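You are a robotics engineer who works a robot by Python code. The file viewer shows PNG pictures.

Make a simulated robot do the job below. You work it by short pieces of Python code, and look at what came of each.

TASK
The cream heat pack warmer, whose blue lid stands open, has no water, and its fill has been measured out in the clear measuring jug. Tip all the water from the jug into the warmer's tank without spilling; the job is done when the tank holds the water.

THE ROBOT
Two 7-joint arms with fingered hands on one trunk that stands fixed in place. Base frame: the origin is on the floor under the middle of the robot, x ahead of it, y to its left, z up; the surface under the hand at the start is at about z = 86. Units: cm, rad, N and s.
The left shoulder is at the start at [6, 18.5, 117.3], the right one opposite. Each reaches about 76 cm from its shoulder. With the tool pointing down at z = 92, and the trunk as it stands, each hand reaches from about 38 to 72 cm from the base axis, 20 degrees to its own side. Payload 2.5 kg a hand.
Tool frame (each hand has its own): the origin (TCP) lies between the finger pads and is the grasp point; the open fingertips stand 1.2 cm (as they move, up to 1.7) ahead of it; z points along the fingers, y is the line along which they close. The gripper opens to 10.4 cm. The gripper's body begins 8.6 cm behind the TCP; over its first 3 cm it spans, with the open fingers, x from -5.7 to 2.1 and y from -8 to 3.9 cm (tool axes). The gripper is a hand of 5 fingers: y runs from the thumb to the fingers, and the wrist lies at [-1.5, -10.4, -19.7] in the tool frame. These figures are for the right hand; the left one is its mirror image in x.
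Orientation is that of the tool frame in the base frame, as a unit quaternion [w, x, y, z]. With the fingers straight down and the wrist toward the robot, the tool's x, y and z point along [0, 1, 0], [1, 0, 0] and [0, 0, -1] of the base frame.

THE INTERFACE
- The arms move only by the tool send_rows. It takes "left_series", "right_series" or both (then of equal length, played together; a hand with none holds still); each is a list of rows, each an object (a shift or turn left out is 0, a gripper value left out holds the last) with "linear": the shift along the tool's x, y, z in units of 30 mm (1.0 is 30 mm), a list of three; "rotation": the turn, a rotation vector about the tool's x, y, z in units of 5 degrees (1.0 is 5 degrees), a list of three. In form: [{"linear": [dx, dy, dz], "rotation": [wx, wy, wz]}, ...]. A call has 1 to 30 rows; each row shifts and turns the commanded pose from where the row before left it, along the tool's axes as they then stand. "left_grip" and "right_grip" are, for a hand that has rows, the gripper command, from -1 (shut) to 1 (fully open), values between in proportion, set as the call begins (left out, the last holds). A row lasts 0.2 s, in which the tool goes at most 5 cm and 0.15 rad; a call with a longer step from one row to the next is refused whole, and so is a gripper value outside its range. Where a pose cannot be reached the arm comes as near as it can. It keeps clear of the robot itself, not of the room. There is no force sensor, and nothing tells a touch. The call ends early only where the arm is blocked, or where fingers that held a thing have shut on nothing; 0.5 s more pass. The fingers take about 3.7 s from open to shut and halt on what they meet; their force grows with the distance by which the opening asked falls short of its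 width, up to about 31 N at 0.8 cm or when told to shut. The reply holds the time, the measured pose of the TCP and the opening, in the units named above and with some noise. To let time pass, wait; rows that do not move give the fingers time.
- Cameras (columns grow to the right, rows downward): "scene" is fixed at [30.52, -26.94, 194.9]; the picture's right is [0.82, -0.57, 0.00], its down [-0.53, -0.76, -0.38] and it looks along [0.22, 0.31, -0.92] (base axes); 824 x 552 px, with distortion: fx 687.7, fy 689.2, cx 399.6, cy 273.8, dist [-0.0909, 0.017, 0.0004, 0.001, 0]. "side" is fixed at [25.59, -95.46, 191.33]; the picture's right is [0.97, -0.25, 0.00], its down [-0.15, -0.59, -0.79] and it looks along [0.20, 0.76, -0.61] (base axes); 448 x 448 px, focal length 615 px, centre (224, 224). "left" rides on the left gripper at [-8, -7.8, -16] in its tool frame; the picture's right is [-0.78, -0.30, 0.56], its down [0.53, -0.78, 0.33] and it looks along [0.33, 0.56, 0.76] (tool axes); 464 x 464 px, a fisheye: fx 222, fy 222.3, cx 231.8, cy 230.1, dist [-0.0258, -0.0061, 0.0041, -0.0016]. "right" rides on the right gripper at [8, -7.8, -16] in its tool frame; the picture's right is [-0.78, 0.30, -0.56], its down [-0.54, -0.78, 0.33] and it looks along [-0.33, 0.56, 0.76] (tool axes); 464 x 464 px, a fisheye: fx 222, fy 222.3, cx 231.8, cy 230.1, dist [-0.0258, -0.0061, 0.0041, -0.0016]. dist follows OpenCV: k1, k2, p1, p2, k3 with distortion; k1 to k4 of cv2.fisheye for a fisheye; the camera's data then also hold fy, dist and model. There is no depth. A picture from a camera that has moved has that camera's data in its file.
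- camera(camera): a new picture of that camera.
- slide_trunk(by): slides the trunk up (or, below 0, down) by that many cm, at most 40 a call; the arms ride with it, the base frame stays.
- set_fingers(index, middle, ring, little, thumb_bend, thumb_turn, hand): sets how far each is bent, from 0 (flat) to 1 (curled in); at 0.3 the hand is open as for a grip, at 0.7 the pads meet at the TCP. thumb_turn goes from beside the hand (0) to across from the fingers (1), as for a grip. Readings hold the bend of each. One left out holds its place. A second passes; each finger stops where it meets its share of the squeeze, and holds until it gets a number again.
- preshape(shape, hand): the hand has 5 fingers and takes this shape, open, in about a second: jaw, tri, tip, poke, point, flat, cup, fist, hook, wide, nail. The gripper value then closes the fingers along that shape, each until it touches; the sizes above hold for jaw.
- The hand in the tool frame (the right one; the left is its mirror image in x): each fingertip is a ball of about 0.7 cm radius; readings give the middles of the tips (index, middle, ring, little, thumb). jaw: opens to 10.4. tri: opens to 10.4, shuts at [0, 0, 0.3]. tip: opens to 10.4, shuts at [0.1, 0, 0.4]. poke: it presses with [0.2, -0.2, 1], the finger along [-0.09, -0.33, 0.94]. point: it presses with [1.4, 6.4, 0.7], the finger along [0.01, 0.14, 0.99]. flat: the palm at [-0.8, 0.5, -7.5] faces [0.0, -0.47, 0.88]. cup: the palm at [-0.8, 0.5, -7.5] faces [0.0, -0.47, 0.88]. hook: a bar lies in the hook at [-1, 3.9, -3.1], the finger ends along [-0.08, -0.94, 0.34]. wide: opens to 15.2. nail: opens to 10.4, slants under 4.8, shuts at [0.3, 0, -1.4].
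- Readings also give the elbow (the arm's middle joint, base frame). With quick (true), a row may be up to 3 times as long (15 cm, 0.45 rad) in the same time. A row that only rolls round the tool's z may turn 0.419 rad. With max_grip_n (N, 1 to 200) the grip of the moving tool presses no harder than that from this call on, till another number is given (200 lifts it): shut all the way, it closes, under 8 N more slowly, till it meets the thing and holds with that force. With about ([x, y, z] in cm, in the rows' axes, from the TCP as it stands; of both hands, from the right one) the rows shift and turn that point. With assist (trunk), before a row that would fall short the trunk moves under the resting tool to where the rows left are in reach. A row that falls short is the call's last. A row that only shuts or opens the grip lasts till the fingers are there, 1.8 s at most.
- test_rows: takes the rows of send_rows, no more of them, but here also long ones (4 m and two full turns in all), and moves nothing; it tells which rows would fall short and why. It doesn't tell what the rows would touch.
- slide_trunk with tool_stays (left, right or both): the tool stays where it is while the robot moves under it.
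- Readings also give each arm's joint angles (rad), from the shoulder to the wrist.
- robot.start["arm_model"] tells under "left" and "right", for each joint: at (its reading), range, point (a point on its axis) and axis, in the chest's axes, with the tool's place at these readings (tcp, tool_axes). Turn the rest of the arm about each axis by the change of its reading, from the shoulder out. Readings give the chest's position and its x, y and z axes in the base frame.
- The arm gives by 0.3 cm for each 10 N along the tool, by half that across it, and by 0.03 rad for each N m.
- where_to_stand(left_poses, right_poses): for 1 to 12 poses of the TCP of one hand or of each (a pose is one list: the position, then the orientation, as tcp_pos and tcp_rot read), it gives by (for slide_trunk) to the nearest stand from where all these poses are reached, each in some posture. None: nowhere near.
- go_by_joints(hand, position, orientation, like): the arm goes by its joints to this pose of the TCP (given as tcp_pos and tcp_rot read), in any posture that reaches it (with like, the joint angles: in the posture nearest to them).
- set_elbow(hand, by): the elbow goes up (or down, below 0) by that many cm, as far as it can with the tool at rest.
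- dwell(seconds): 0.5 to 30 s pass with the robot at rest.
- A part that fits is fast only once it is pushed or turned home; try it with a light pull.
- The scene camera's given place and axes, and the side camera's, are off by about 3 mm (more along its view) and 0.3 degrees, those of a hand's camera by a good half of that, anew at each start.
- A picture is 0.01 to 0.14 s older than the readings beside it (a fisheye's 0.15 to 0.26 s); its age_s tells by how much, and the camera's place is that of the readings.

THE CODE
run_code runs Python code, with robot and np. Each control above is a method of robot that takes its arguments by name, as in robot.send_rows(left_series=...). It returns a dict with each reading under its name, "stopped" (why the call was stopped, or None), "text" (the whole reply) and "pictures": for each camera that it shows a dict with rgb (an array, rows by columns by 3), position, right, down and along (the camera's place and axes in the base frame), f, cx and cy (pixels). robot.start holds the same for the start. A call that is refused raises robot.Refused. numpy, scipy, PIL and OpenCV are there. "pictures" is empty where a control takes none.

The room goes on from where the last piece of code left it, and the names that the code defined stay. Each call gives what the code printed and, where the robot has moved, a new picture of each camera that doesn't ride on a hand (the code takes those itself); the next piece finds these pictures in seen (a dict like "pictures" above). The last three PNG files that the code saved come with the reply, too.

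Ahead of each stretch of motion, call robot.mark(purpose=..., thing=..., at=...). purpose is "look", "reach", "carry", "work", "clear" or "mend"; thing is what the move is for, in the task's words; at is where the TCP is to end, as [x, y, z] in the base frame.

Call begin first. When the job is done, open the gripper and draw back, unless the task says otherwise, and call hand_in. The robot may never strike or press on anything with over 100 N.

Request:
begin()

```text
The code runs in /workdir/runs/start0.
t: 0.0
left_tcp_pos: [52.05, 13.09, 133.46]
left_tcp_rot: [0.001, 0.707, 0.707, 0.0]
left_gripper_width: 10.36
left_shape: jaw
left_bend: [0.3, 0.3, 0.3, 0.3, 0.3, 0.97]
left_fingertips: [[-0.54, 5.74, 0.3], [1.14, 5.98, 0.35], [2.87, 6.01, 0.03], [4.32, 5.65, -1.9], [-0.02, -5.83, 0.24]]
left_joint angles: [2.108, 0.188, -0.799, 0.747, 0.906, -1.963, 0.379]
left_elbow: [28.16, 22.42, 132.33]
right_tcp_pos: [42.92, -25.33, 126.71]
right_tcp_rot: [0.0, 0.707, 0.707, 0.0]
right_gripper_width: 10.38
right_shape: jaw
right_bend: [0.3, 0.3, 0.3, 0.3, 0.3, 0.97]
right_fingertips: [[0.56, 5.77, 0.23], [-1.11, 5.89, 0.41], [-2.73, 5.94, 0.0], [-4.34, 5.67, -1.88], [0.03, -5.87, 0.25]]
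right_joint angles: [1.967, 0.888, -0.932, 1.576, -1.742, 2.009, -2.545]
right_elbow: [22.52, -38.52, 125.28]
trunk travel left (down, up): [-56.8, 37.2]
chest position: [-0.08, -0.04, 117.23]
chest axes: [[1.0, 0.0, 0.0], [0.0, 1.0, 0.0], [0.0, 0.0, 1.0]]
at 0 s; pictures: scene, side
```

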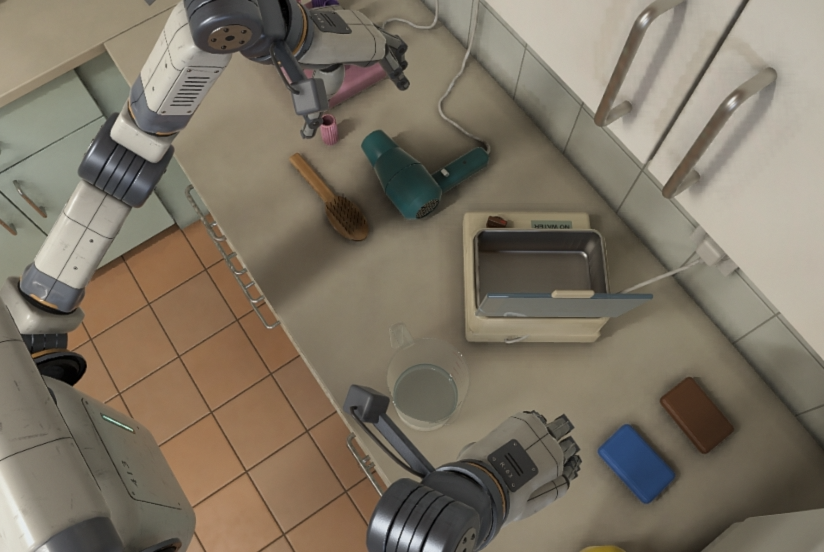

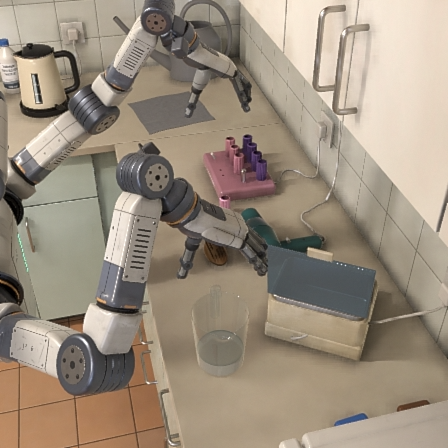

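```python
from PIL import Image
import cv2, json
print(robot.start.keys())
P=robot.start['pictures']
for k,v in P.items():
    print(k,{a:b for a,b in v.items() if a!='rgb'})
print(robot.start['arm_model'])
L=robot.camera(camera='left')['pictures']['left']
R=robot.camera(camera='right')['pictures']['right']
print({a:b for a,b in L.items() if a!='rgb'})
print({a:b for a,b in R.items() if a!='rgb'})
S0=P['scene'];D0=P['side'];L0=L;R0=R
Image.fromarray(np.hstack([L['rgb'],R['rgb']])).resize((1856,928),Image.LANCZOS).save('hands.png')
Image.fromarray(S0['rgb']).crop((340,180,680,460)).resize((1360,1120),Image.LANCZOS).save('a.png')
Image.fromarray(D0['rgb']).crop((170,220,400,400)).resize((1380,1080),Image.LANCZOS).save('b.png')
```

```text
dict_keys(['stopped', 'text', 't', 'left_tcp_pos', 'left_tcp_rot', 'left_gripper_width', 'left_shape', 'left_bend', 'left_fingertips', 'left_joint angles', 'left_elbow', 'right_tcp_pos', 'right_tcp_rot', 'right_gripper_width', 'right_shape', 'right_bend', 'right_fingertips', 'right_joint angles', 'right_elbow', 'trunk travel left (down, up)', 'chest position', 'chest axes', 'pictures', 'arm_model'])
scene {'position': array([ 30.52, -26.94, 194.9 ]), 'right': array([ 0.8199, -0.5726,  0.    ]), 'down': array([-0.5291, -0.7576, -0.3822]), 'along': array([ 0.2188,  0.3134, -0.9241]), 'f': 687.7, 'cx': 399.6, 'cy': 273.8, 'fy': 689.2, 'dist': array([-0.0909,  0.017 ,  0.0004,  0.001 ,  0.    ]), 'model': 'radial', 'age_s': 0.049}
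right {'position': array([ 35.03, -17.19, 142.67]), 'right': array([ 0.2969, -0.7763,  0.5561]), 'down': array([-0.776 , -0.5355, -0.3332]), 'along': array([ 0.5565, -0.3326, -0.7614]), 'f': 222.0, 'cx': 231.8, 'cy': 230.1, 'fy': 222.3, 'dist': array([-0.0258, -0.0061,  0.0041, -0.0016]), 'model': 'fisheye', 'age_s': 0.181}
left {'position': array([ 44.27,   5.11, 149.51]), 'right': array([-0.2972, -0.7762, -0.5561]), 'down': array([-0.7768,  0.5352, -0.3318]), 'along': array([ 0.5552,  0.3333, -0.762 ]), 'f': 222.0, 'cx': 231.8, 'cy': 230.1, 'fy': 222.3, 'dist': array([-0.0258, -0.0061,  0.0041, -0.0016]), 'model': 'fisheye', 'age_s': 0.19}
side {'position': array([ 25.59, -95.46, 191.33]), 'right': array([ 0.9684, -0.2496,  0.    ]), 'down': array([-0.1531, -0.5939, -0.7898]), 'along': array([ 0.1971,  0.7648, -0.6133]), 'f': 615.4, 'cx': 224.0, 'cy': 224.0, 'age_s': 0.033}
{'left': {'at': [2.10766, 0.18867, -0.79988, 0.74683, 0.906, -1.96332, 0.37821], 'range': [[-1.15192, 2.96706], [-0.40143, 2.56563], [-2.56563, 2.56563], [0.03491, 2.51327], [-2.86234, 2.86234], [-2.00713, 2.00713], [-3.00197, 3.00197]], 'point': [[6.0, 12.62, 0.0], [6.0, 18.5, 0.0], [12.84, 20.02, 4.07], [28.31, 22.15, 14.9], [33.6, 20.61, 21.44], [41.66, 14.58, 35.98], [44.97, 14.58, 31.59]], 'axis': [[0.0, -1.0, 0.0], [-0.5115, 0.0, 0.8593], [-0.844, -0.1876, -0.5024], [0.4792, -0.6844, -0.5495], [-0.4558, 0.341, -0.8222], [-0.2948, -0.9294, -0.2221], [-0.6017, 0.0, 0.7987]], 'slides': [False, False, False, False, False, False, False], 'tcp': [52.1, 13.08, 16.25], 'tool_axes': [[-0.0001, 1.0, -0.0001], [1.0, 0.0001, -0.0002], [-0.0002, -0.0001, -1.0]]}, 'right': {'at': [1.96629, 0.8889, -0.93131, 1.57516, -1.74149, 2.00922, -2.54452], 'range': [[-1.15192, 2.96706], [-0.40143, 2.56563], [-2.56563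, 2.56563], [0.03491, 2.51327], [-2.86234, 2.86234], [-2.00713, 2.00713], [-3.00197, 3.00197]], 'point': [[6.0, -12.62, 0.0], [6.0, -18.5, 0.0], [10.71, -24.79, 1.97], [22.39, -38.45, 8.14], [26.41, -35.76, 15.2], [32.46, -26.76, 29.16], [35.77, -26.76, 24.77]], 'axis': [[0.0, -1.0, 0.0], [0.3853, 0.0, -0.9228], [0.5816, -0.7764, 0.2428], [-0.7367, -0.3762, 0.5619], [0.3423, 0.5092, 0.7896], [-0.4495, 0.8268, -0.3382], [0.6017, 0.0004, -0.7988]], 'slides': [False, False, False, False, False, False, False], 'tcp': [42.9, -25.25, 9.43], 'tool_axes': [[-0.0005, 1.0, 0.0001], [1.0, 0.0005, -0.0002], [-0.0002, 0.0001, -1.0]]}}
{'position': array([ 44.27,   5.11, 149.51]), 'right': array([-0.2972, -0.7762, -0.5561]), 'down': array([-0.7768,  0.5352, -0.3318]), 'along': array([ 0.5552,  0.3333, -0.762 ]), 'f': 222.0, 'cx': 231.8, 'cy': 230.1, 'fy': 222.3, 'dist': array([-0.0258, -0.0061,  0.0041, -0.0016]), 'model': 'fisheye', 'age_s': 0.19}
{'position': array([ 35.03, -17.19, 142.67]), 'right': array([ 0.2969, -0.7763,  0.5561]), 'down': array([-0.776 , -0.5355, -0.3332]), 'along': array([ 0.5565, -0.3326, -0.7614]), 'f': 222.0, 'cx': 231.8, 'cy': 230.1, 'fy': 222.3, 'dist': array([-0.0258, -0.0061,  0.0041, -0.0016]), 'model': 'fisheye', 'age_s': 0.181}
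at 0 s; pictures: hands.png, a.png, b.png
```

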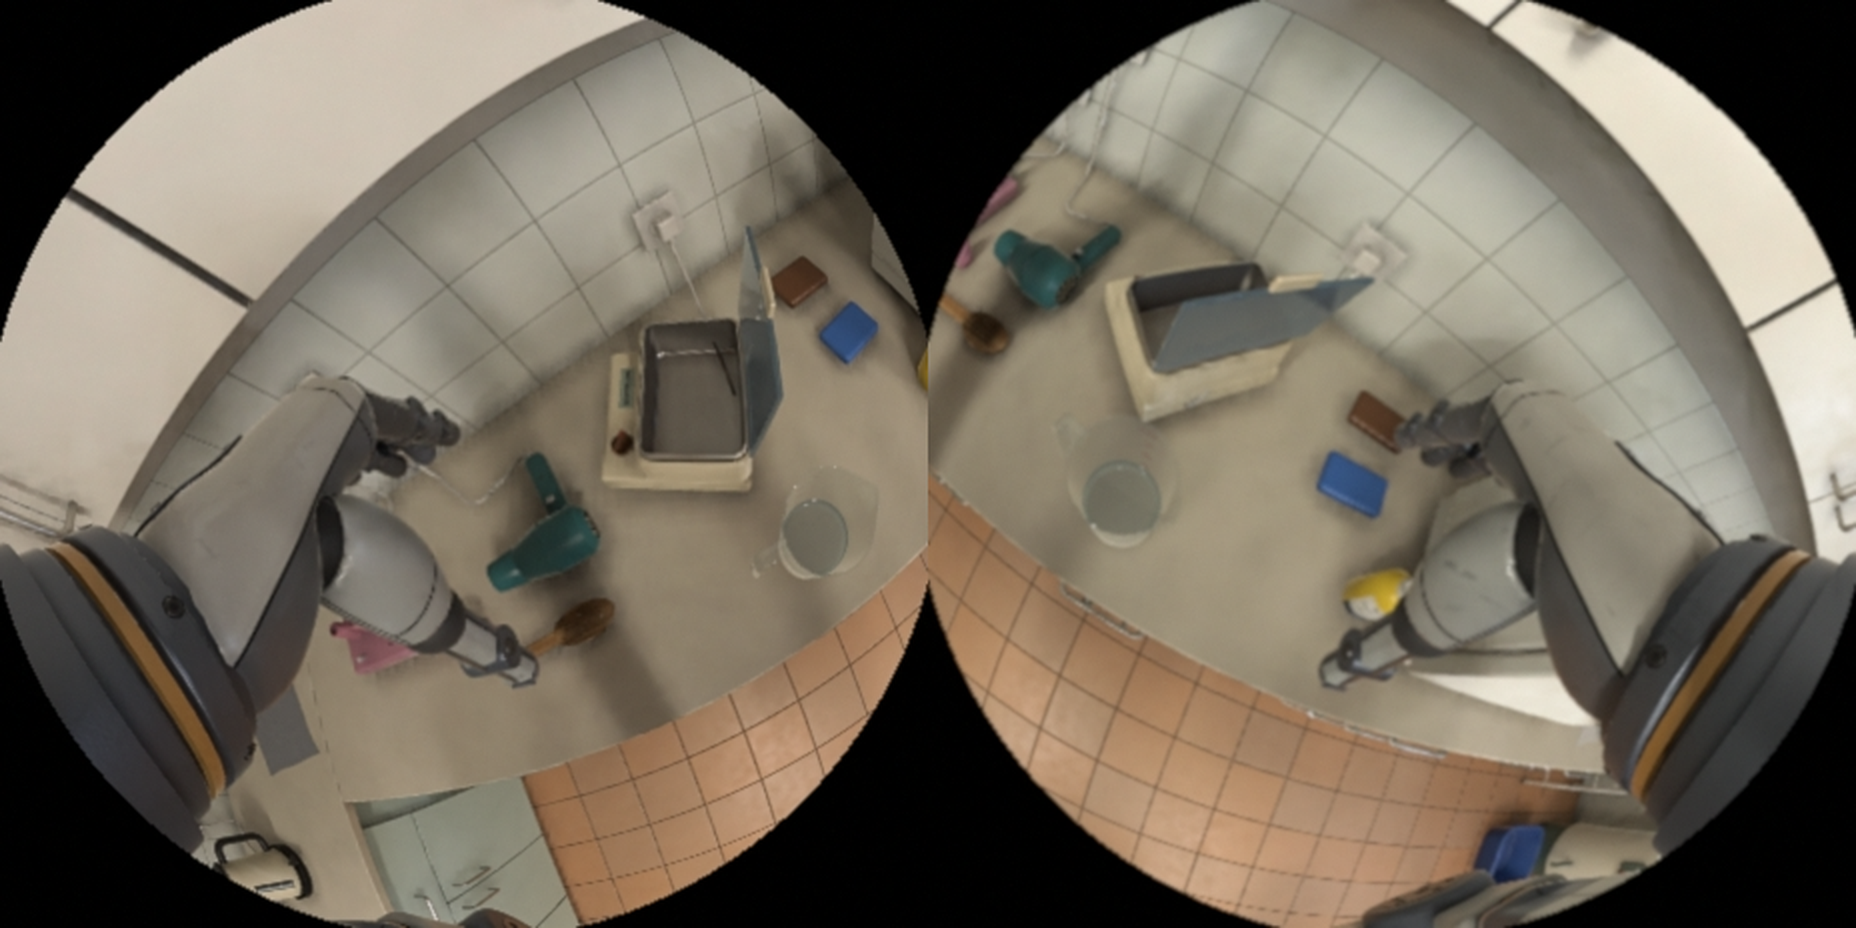

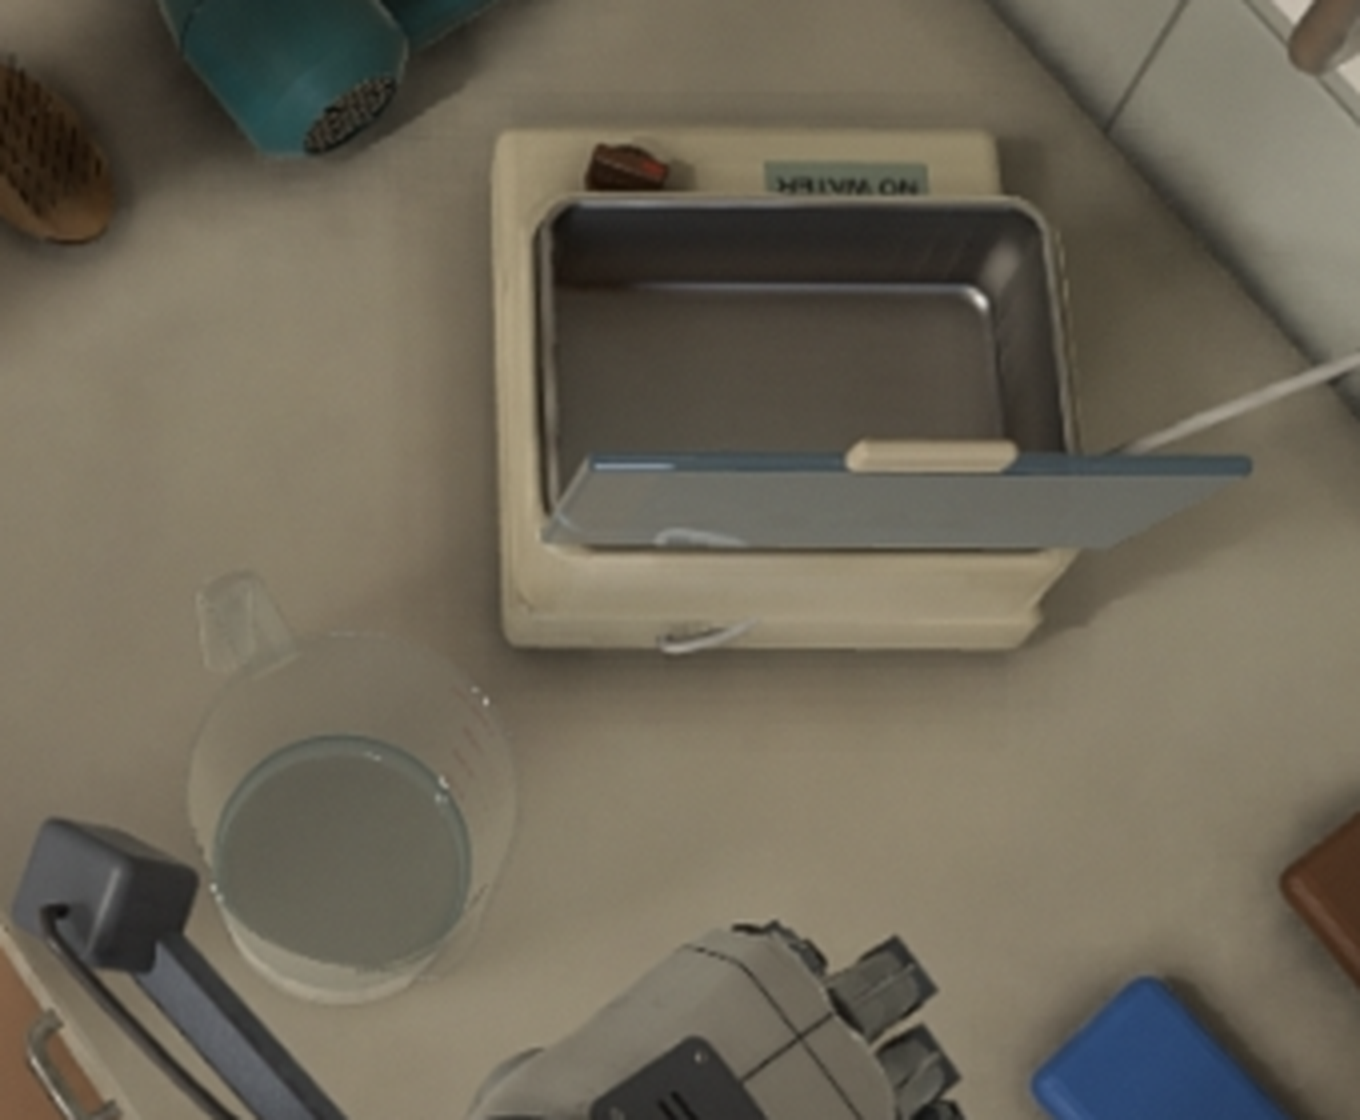

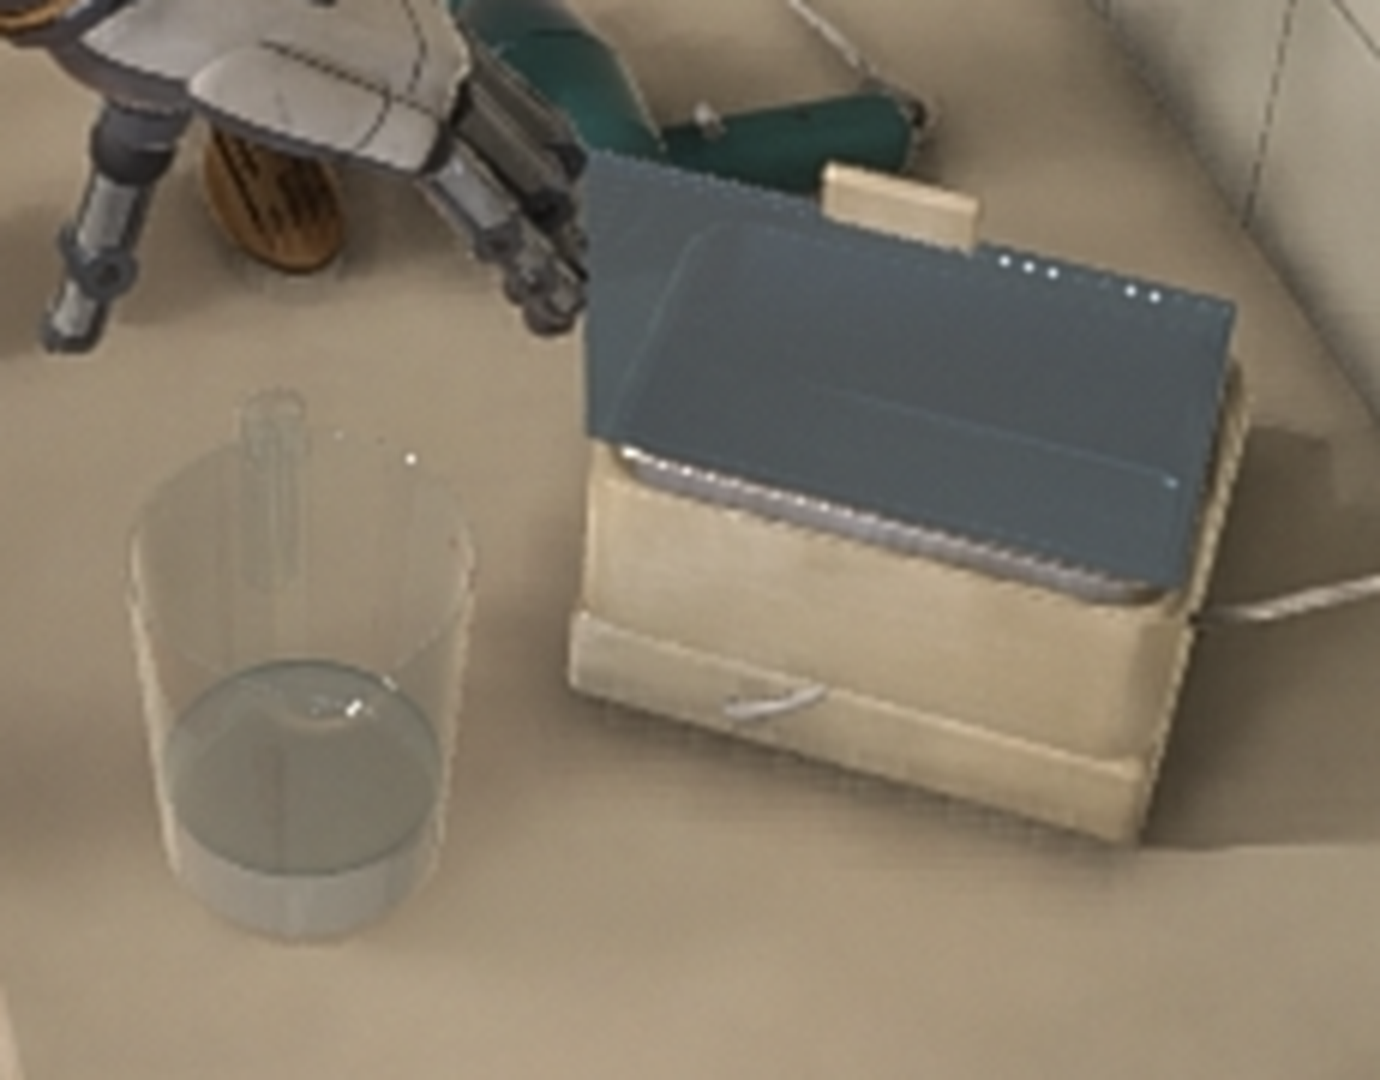

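```python
from scipy.spatial.transform import Rotation as Rot
from scipy.optimize import least_squares
def avg(cam,n=8):
    ps=[robot.camera(camera=cam)['pictures'][cam] for i in range(n)]
    p=dict(ps[-1]); p['rgbf']=np.mean([q['rgb'].astype(float) for q in ps],0); p['rgb']=p['rgbf'].round().astype(np.uint8)
    for k in ['position','right','down','along']: p[k]=np.mean([q[k] for q in ps],0)
    return p
def KD(c):
    K=np.array([[c['f'],0,c['cx']],[0,c.get('fy',c['f']),c['cy']],[0,0,1.]])
    return K,np.array(c.get('dist',np.zeros(5)),float)
def RM(c): return np.array([c['right'],c['down'],c['along']])
def proj(c,X):
    X=np.atleast_2d(np.array(X,float)); Y=(X-c['position'])@RM(c).T
    K,D=KD(c)
    if c.get('model')=='fisheye':
        r=np.hypot(Y[:,0],Y[:,1]); th=np.arctan2(r,Y[:,2]); td=th*(1+D[0]*th**2+D[1]*th**4+D[2]*th**6+D[3]*th**8)
        return np.c_[K[0,0]*td*Y[:,0]/r+K[0,2],K[1,1]*td*Y[:,1]/r+K[1,2]]
    return cv2.projectPoints(Y.reshape(-1,1,3),np.zeros(3),np.zeros(3),K,D)[0].reshape(-1,2)
def ray(c,uv):
    K,D=KD(c); p=np.array(uv,float).reshape(1,1,2)
    q=(cv2.fisheye.undistortPoints(p,K,D) if c.get('model')=='fisheye' else cv2.undistortPoints(p,K,D)).ravel()
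    d=np.array([q[0],q[1],1])@RM(c); return d/np.linalg.norm(d)
def onz(c,uv,z):
    d=ray(c,uv); return c['position']+d*(z-c['position'][2])/d[2]
def tri(obs):
    A=np.zeros((3,3));b=np.zeros(3)
    for c,uv in obs:
        d=ray(c,uv);M=np.eye(3)-np.outer(d,d);A+=M;b+=M@c['position']
    X=np.linalg.solve(A,b)
    return X.round(2),[np.round(proj(c,X)[0]-uv,1) for c,uv in obs]
def crop(c,box,s,name=None,stretch=True,curves=None,grid=10):
    x0,y0,x1,y1=box
    im=c.get('rgbf',c['rgb']).astype(np.float32)[y0:y1,x0:x1]
    if stretch:
        lo,hi=(np.percentile(im,[2,99]) if stretch is True else stretch); im=(im-lo)/(hi-lo)*255
    im=cv2.resize(im,None,fx=s,fy=s,interpolation=cv2.INTER_CUBIC).clip(0,255).astype(np.uint8).copy()
    f=lambda p:((np.array(p)-[x0,y0]+.5)*s-.5)
    if grid:
      for x in range((x0//grid+1)*grid,x1,grid):
        u=int(f([x,0])[0]); cv2.line(im,(u,0),(u,10),(255,255,0),1); cv2.putText(im,str(x),(u-12,24),0,.4,(255,255,0),1)
        for y in range((y0//grid+1)*grid,y1,grid):
            cv2.circle(im,(u,int(f([0,y])[1])),1,(255,255,0),-1)
      for y in range((y0//grid+1)*grid,y1,grid):
        v=int(f([0,y])[1]); cv2.line(im,(0,v),(10,v),(255,255,0),1); cv2.putText(im,str(y),(12,v+4),0,.4,(255,255,0),1)
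    for cv in (curves or []):
        X,col=cv
        q=f(proj(c,X))
        for p in q: cv2.circle(im,(int(round(p[0])),int(round(p[1]))),2 if len(q)>8 else 4,col,-1)
    if name: Image.fromarray(im).save(name)
    return im
S0=avg('scene');D0=avg('side');L0=avg('left');R0=avg('right')
crop(S0,(370,310,490,440),9,'a.png',(70,170))
crop(D0,(180,275,262,385),11,'b.png',(90,190))
a=crop(L0,(368,222,448,302),11,None,(90,190));b=crop(R0,(55,197,135,277),11,None,(90,190))
Image.fromarray(np.hstack([a,b])).save('c.png')
```

```text
at 0 s; pictures: a.png, b.png, c.png
```

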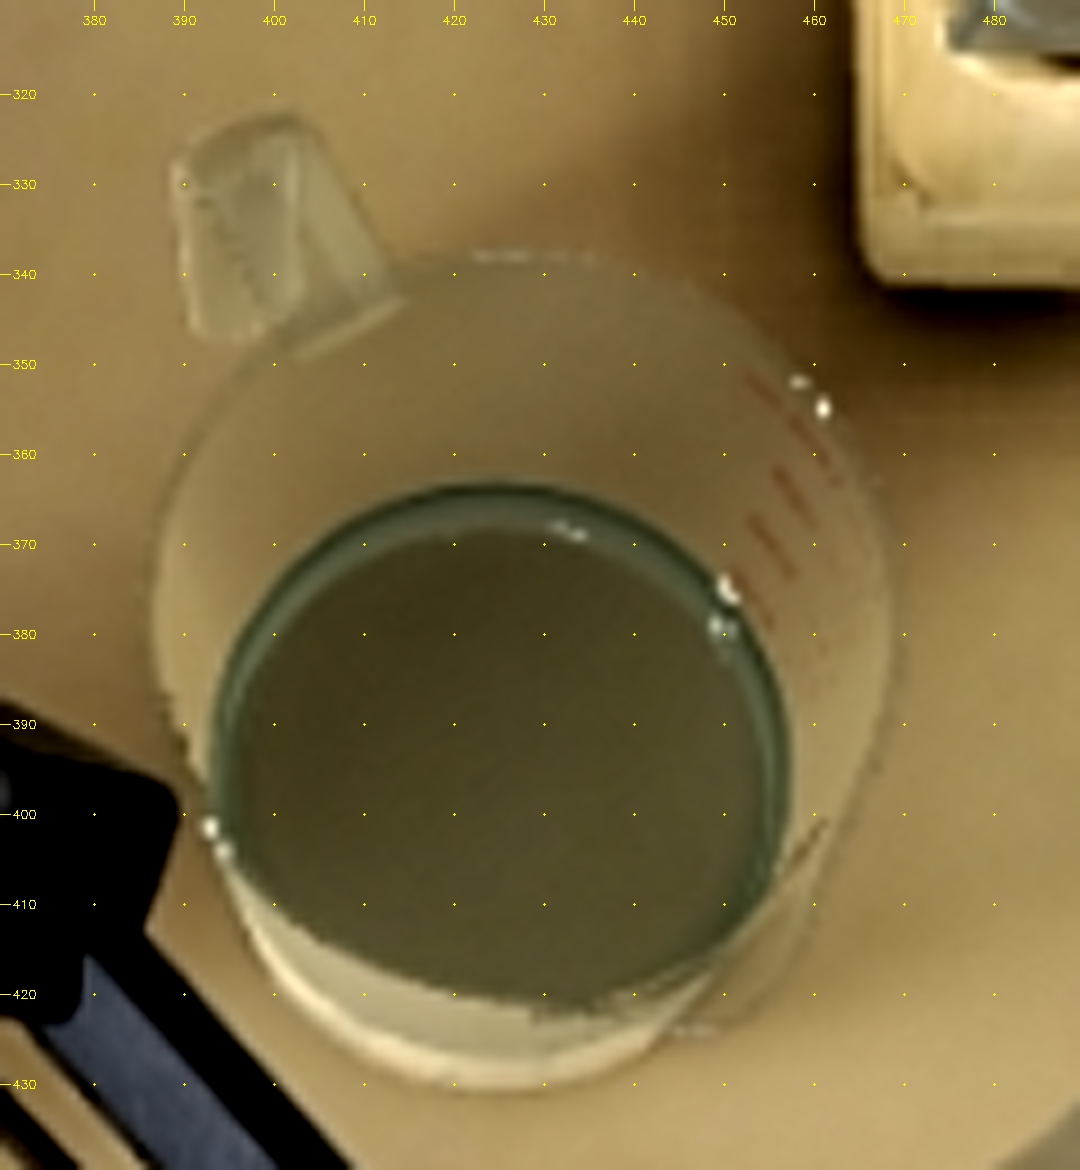

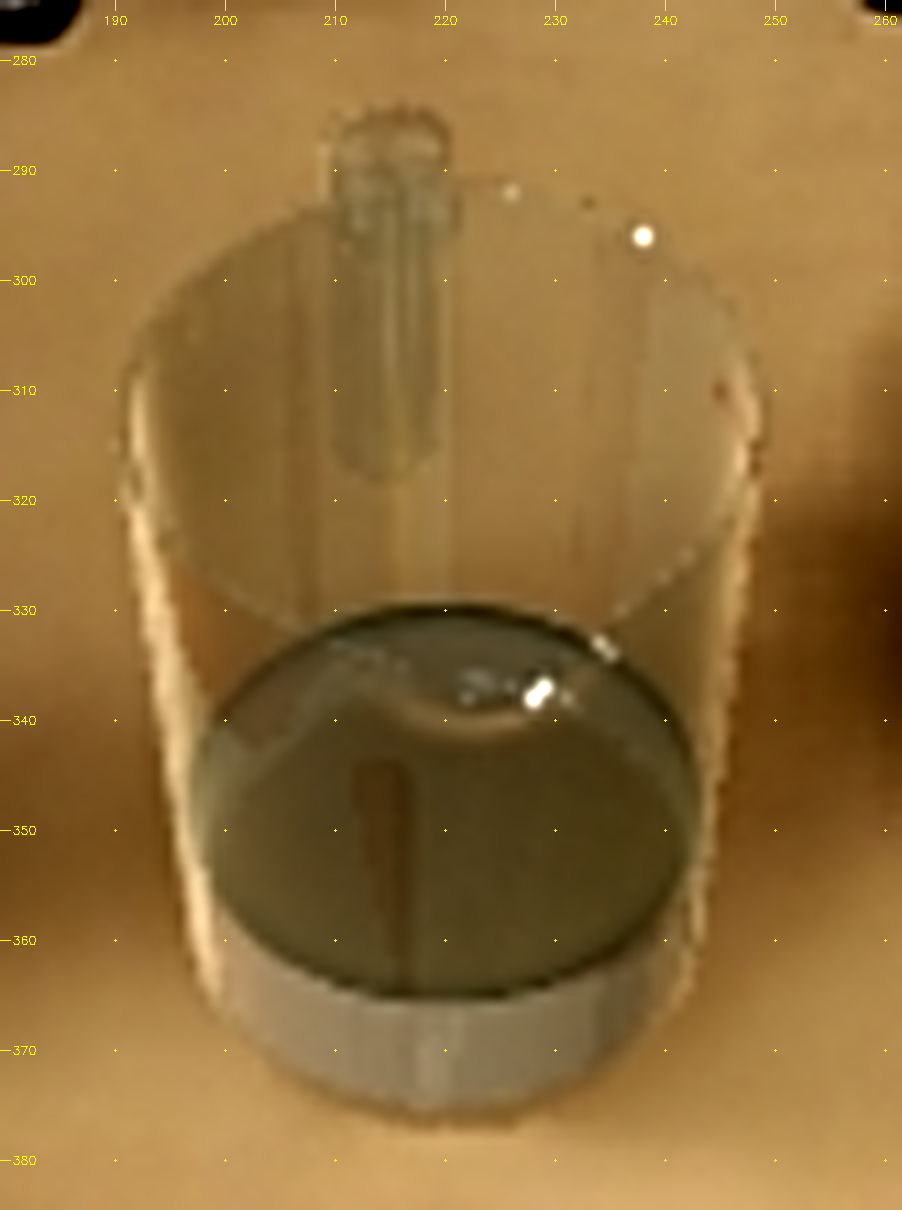

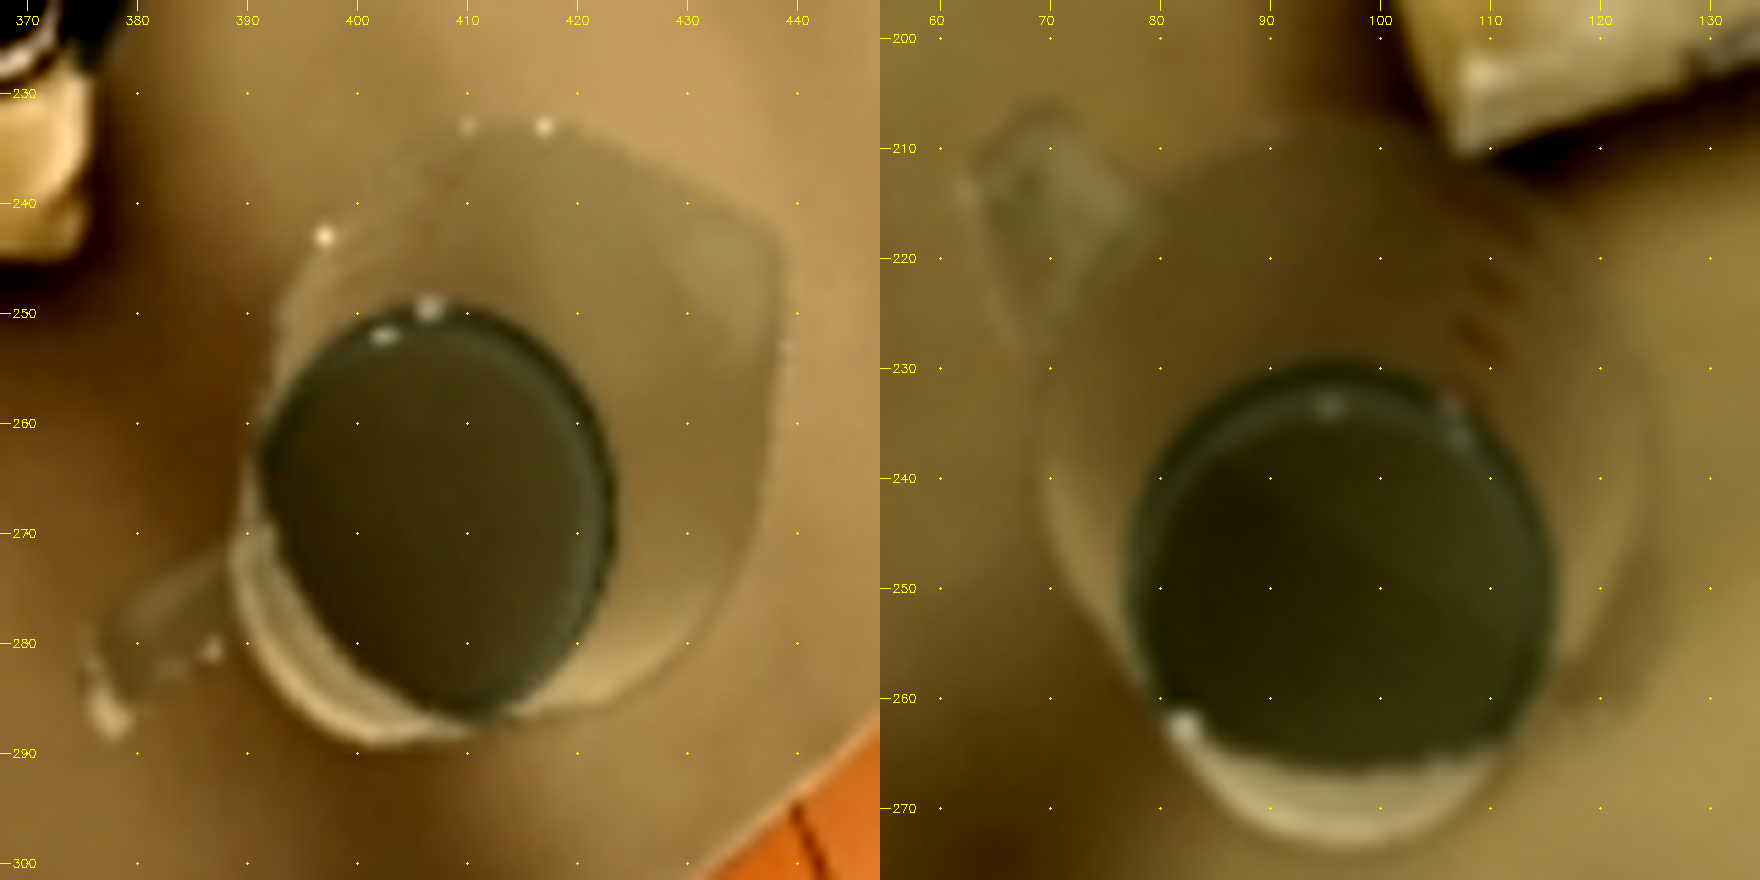

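```python
def circ(c,r,n=90):
    t=np.linspace(0,2*np.pi,n,endpoint=False); return np.c_[c[0]+r*np.cos(t),c[1]+r*np.sin(t),np.full(n,c[2])]
def fitc(obs,x0):
    def res(p):
        return [np.hypot(*(onz(c,uv,p[2])[:2]-p[:2]))-p[3] for c,l in obs for uv in l]
    s=least_squares(res,x0); return s.x.round(2),np.round(s.fun,2)
rim=[(S0,[(386.3,378),(390,359),(398,349),(428,338),(445,341),(461,354),(468.7,378),(466,395),(393,401),(404,414),(420,420)]),
(D0,[(191,312),(197,300),(207,293.5),(226,291.5),(238,295.5),(248.5,312),(243,325),(202,329.5)]),
(L0,[(410,232.5),(417,232.6),(397,243),(392.7,251),(436.7,268),(431,280),(421,286),(400,282)]),
(R0,[(95,207),(82,211),(69,238),(124.7,238),(120,220),(97,267),(82,262)])]
print('rim',fitc(rim,[40,-12,100,6]))
wat=[(S0,[(393,393),(425,363),(457.5,395),(402,372.5),(448,372)]),(D0,[(197,347),(220,329.3),(243,347),(220,365.5),(204,334.5),(236,360.3)]),
(L0,[(407,249),(423.7,267),(391,265),(410,287)]),(R0,[(97,229.3),(77,249),(116.3,250)])]
print('wat',fitc(wat,[40,-12,90,5]))
base=[(S0,[(425,430.5),(405,424),(443,424),(398,415)]),(D0,[(220,377),(199,366),(242,364.5),(207,373.5),(233,373.7)]),(L0,[(402,289.3),(388.5,273),(392,283.5)]),(R0,[(97,273.5),(86,269.5),(107,269.5)])]
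print('base',fitc(base,[40,-12,86,5]))
print('spout',tri([(S0,(452,422)),(D0,(222,341)),(L0,(438,242)),(R0,(124.5,259.5))]))
print('handle top outer',tri([(S0,(395.5,324)),(D0,(215,285)),(L0,(376,280)),(R0,(65.5,208.5))]))
print('handle root',tri([(S0,(408.5,346)),(D0,(216,297)),(R0,(76,221))]))
print('handle bottom',tri([(S0,(396.5,343.5)),(D0,(214.5,316)),(L0,(377.5,286.5)),(R0,(69,225))]))
crop(S0,(450,195,670,355),6,'a.png',False)
crop(D0,(255,235,390,370),8,'b.png',False)
a=crop(L0,(290,105,400,255),7,None,False);b=crop(R0,(80,100,230,250),7,None,False)
Image.fromarray(np.hstack([a,b])).save('c.png')
```

```text
rim (array([ 46.87, -10.06, 100.49,   5.9 ]), array([-0.29, -0.06, -0.05,  0.03,  0.22,  0.2 ,  0.03,  0.04, -0.27,
       -0.03, -0.04,  0.1 , -0.02,  0.  , -0.03, -0.07, -0.22, -0.07,
        0.23,  0.16,  0.06, -0.14, -0.06,  0.03,  0.14, -0.08,  0.01,
        0.09,  0.18,  0.06, -0.28, -0.13,  0.13,  0.12]))
wat (array([ 46.9 , -10.11,  89.85,   5.01]), array([-0.17,  0.14,  0.14, -0.03,  0.27,  0.1 , -0.11, -0.28,  0.14,
        0.  , -0.08,  0.03,  0.05, -0.16, -0.11,  0.08,  0.18, -0.18]))
base (array([46.88, -9.93, 85.51,  4.85]), array([-0.04, -0.14,  0.1 , -0.27, -0.01,  0.2 ,  0.02,  0.03, -0.07,
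        0.01,  0.  , -0.  ,  0.12,  0.13, -0.07]))
spout (array([ 46.04, -17.18, 100.04]), [array([-0.5,  2.4]), array([ 3.4, -1.6]), array([0.2, 2.6]), array([0.5, 0.2])])
handle top outer (array([48.26, -0.26, 98.36]), [array([-0.9, -0.7]), array([0.7, 0.5]), array([0.8, 0.9]), array([ 0.4, -0.8])])
handle root (array([47.46, -4.23, 98.83]), [array([-2.8,  0.7]), array([0.5, 0. ]), array([ 1.1, -0.9])])
handle bottom (array([47.85, -0.64, 89.49]), [array([-2.2,  0.7]), array([ 0.2, -0.5]), array([-0.5, -0.9]), array([0.7, 0.5])])
at 0 s; pictures: a.png, b.png, c.png
```

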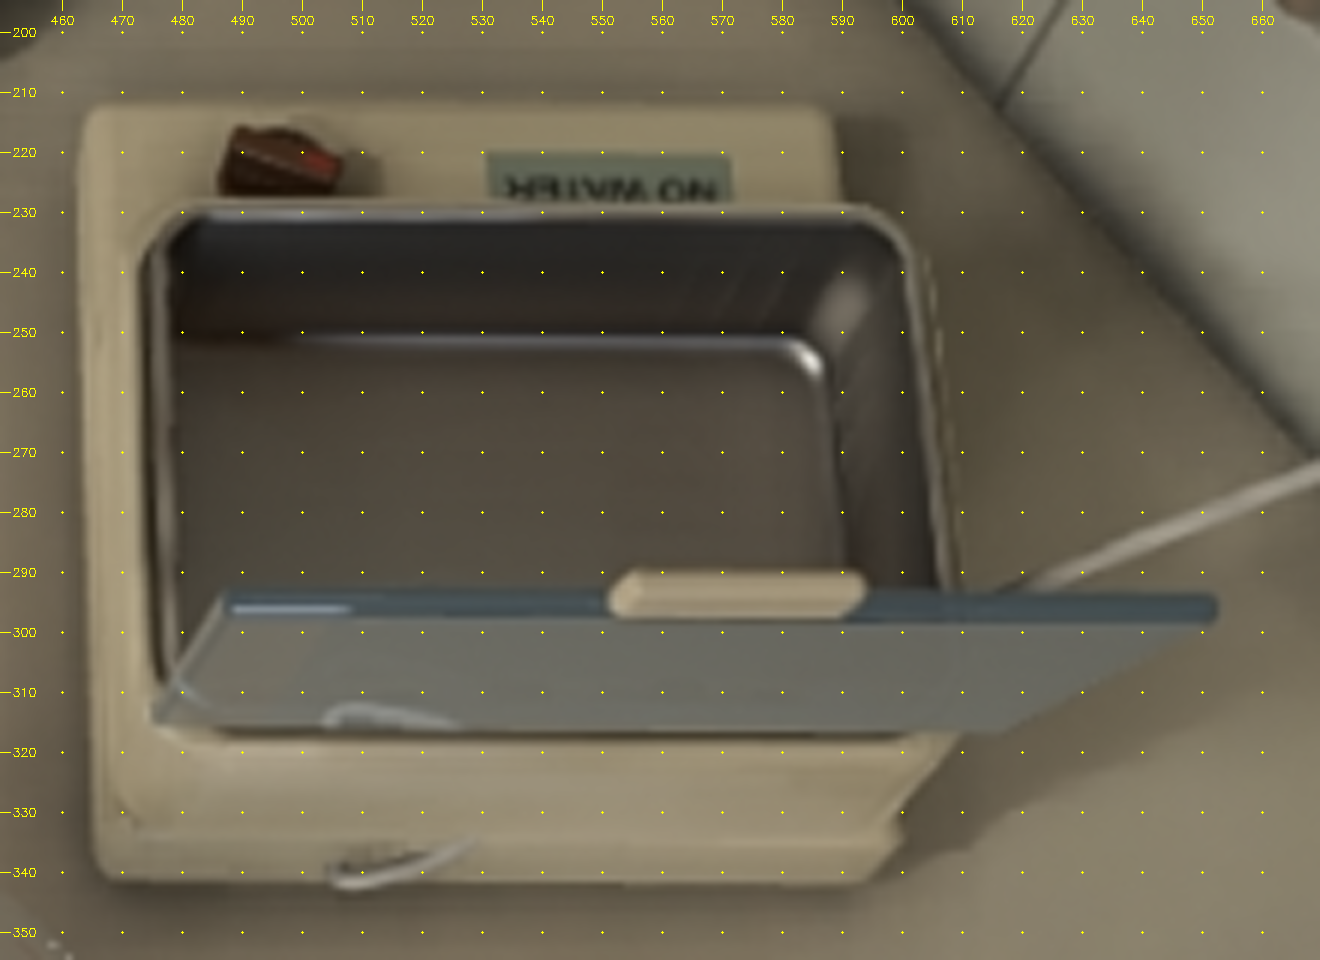

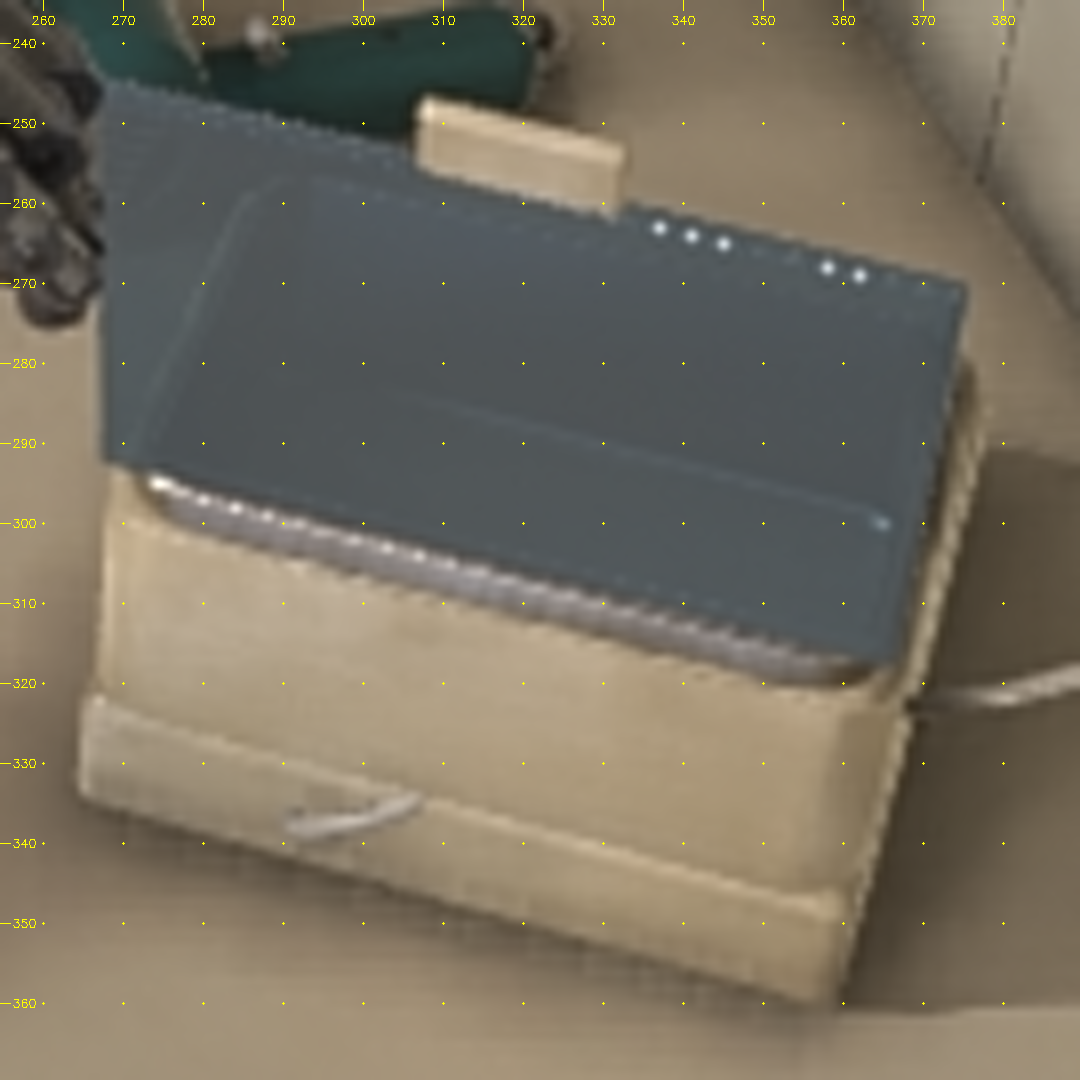

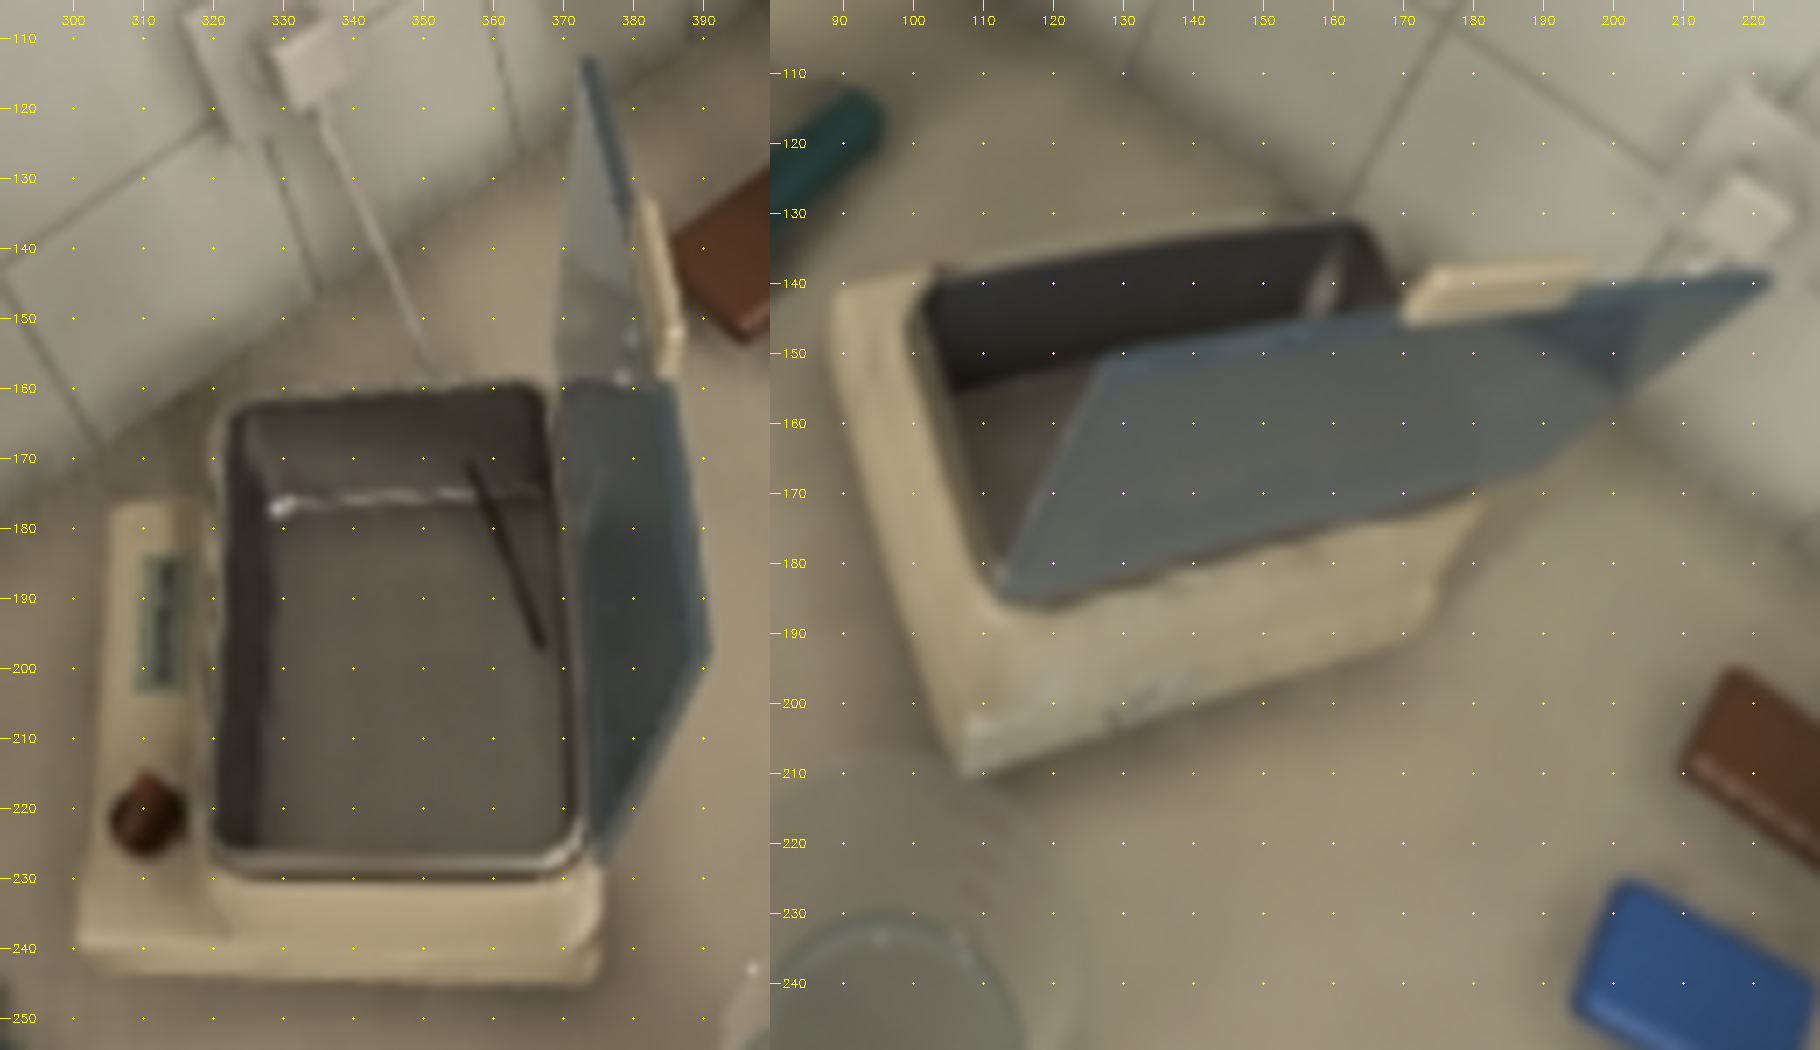

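```python
print('lid top near',tri([(S0,(487,294.5)),(D0,(267.3,244.5)),(L0,(390.5,198)),(R0,(127,150.5))]))
print('lid top far',tri([(S0,(652.5,295.5)),(D0,(375.3,270.3)),(L0,(373.5,112.5)),(R0,(222.5,139))]))
print('lid bot near',tri([(S0,(475,315)),(D0,(267.5,292)),(L0,(375.5,228)),(R0,(112,184))]))
print('lid bot far',tri([(S0,(617,316.5)),(D0,(366.5,317.5)),(R0,(189,167))]))
print('tab',tri([(S0,(555,292)),(D0,(307.5,247.5)),(L0,(386.5,152)),(R0,(174.5,139))]))
print('tank front near',tri([(S0,(478.5,232.5)),(D0,(287,258)),(L0,(322,225.5)),(R0,(101.5,141.5))]))
print('tank front far',tri([(S0,(598.5,232.5)),(L0,(322.5,162.5)),(R0,(164,131))]))
print('base back near',tri([(S0,(466,340.5)),(D0,(264.5,334)),(L0,(374.5,244.5)),(R0,(107,210.5))]))
print('base back far',tri([(S0,(594.5,342)),(D0,(359,360)),(R0,(172,191))]))
print('base front near top',tri([(S0,(464.5,213)),(L0,(301,238.5)),(R0,(88.5,141.5))]))
print('knob',tri([(S0,(497,219.5)),(L0,(311,220))]))
print('floor corner',tri([(S0,(584.5,254)),(L0,(329.5,177))]))
for z in (98,99,100):
  print(z,[onz(S0,p,z).round(1) for p in [(477,231.5),(600.3,231.5),(606,290),(479,290)]],[onz(L0,p,z).round(1) for p in [(321.5,226),(322,162),(367,158.5),(371.5,226.5)]])
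crop(S0,(0,0,824,552),2,'a.png',False,grid=50)
crop(D0,(0,0,448,448),3,'b.png',False,grid=25)
a=crop(L0,(0,0,464,464),2,None,False,grid=25);b=crop(R0,(0,0,464,464),2,None,False,grid=25)
Image.fromarray(np.hstack([a,b])).save('c.png')
```

```text
lid top near (array([ 56.77,  -8.12, 114.63]), [array([-1.4, -0.4]), array([-0.2, -0.3]), array([-0.6,  0.3]), array([1.8, 0.6])])
lid top far (array([ 74.05, -20.2 , 114.43]), [array([-1.2, -1. ]), array([0.3, 0.1]), array([0.1, 0.3]), array([0.9, 0.2])])
lid bot near (array([58.32, -6.11, 99.67]), [array([-1.2, -0.8]), array([ 0.6, -0.7]), array([-0.1,  0.4]), array([1. , 1.1])])
lid bot far (array([ 75.43, -18.34,  99.61]), [array([-1.1, -0.9]), array([0.3, 0. ]), array([0.5, 0.4])])
tab (array([ 63.18, -13.07, 116.48]), [array([-1.7, -0.3]), array([ 0.3, -0. ]), array([-0.2,  0.6]), array([1.5, 0.1])])
tank front near (array([66.81,  4.41, 98.69]), [array([-2.9,  1.4]), array([ 2.3, -1.1]), array([0.2, 0.4]), array([0.3, 0.3])])
tank front far (array([83.09, -6.05, 98.05]), [array([-1.2, -0.8]), array([-0.1,  0.4]), array([1.1, 0.2])])
base back near (array([58.2 , -6.09, 86.44]), [array([-0.9,  0.5]), array([ 0.5, -0.4]), array([-0.2,  0.4]), array([0.7, 0.1])])
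base back far (array([ 75.6 , -18.42,  86.36]), [array([-0.7, -0.4]), array([-0. ,  0.3]), array([ 0.4, -0.1])])
base front near top (array([70.67, 11.62, 90.25]), [array([-1.6, -0.4]), array([0. , 0.7]), array([ 1.5, -0.3])])
knob (array([73.12,  6.21, 93.01]), [array([-1.3,  1.7]), array([-0.9, -0.9])])
floor corner (array([82.54, -6.34, 90.75]), [array([ 0. , -0.1]), array([0.1, 0. ])])
98 [array([67.5,  4.8, 98. ]), array([83.5, -6.3, 98. ]), array([ 77.7, -14.2,  98. ]), array([61.8, -3.1, 98. ])] [array([67.2,  4.6, 98. ]), array([83.5, -6.2, 98. ]), array([ 75.8, -17.2,  98. ]), array([59.7, -6. , 98. ])]
99 [array([67.1,  4.5, 99. ]), array([83. , -6.5, 99. ]), array([ 77.2, -14.4,  99. ]), array([61.5, -3.4, 99. ])] [array([66.8,  4.6, 99. ]), array([82.7, -5.9, 99. ]), array([ 75.2, -16.8,  99. ]), array([59.4, -5.7, 99. ])]
100 [array([ 66.7,   4.2, 100. ]), array([ 82.4,  -6.7, 100. ]), array([ 76.7, -14.5, 100. ]), array([ 61.1,  -3.6, 100. ])] [array([ 66.3,   4.6, 100. ]), array([ 82. ,  -5.7, 100. ]), array([ 74.6, -16.4, 100. ]), array([ 59.1,  -5.5, 100. ])]
at 0 s; pictures: a.png, b.png, c.png
```

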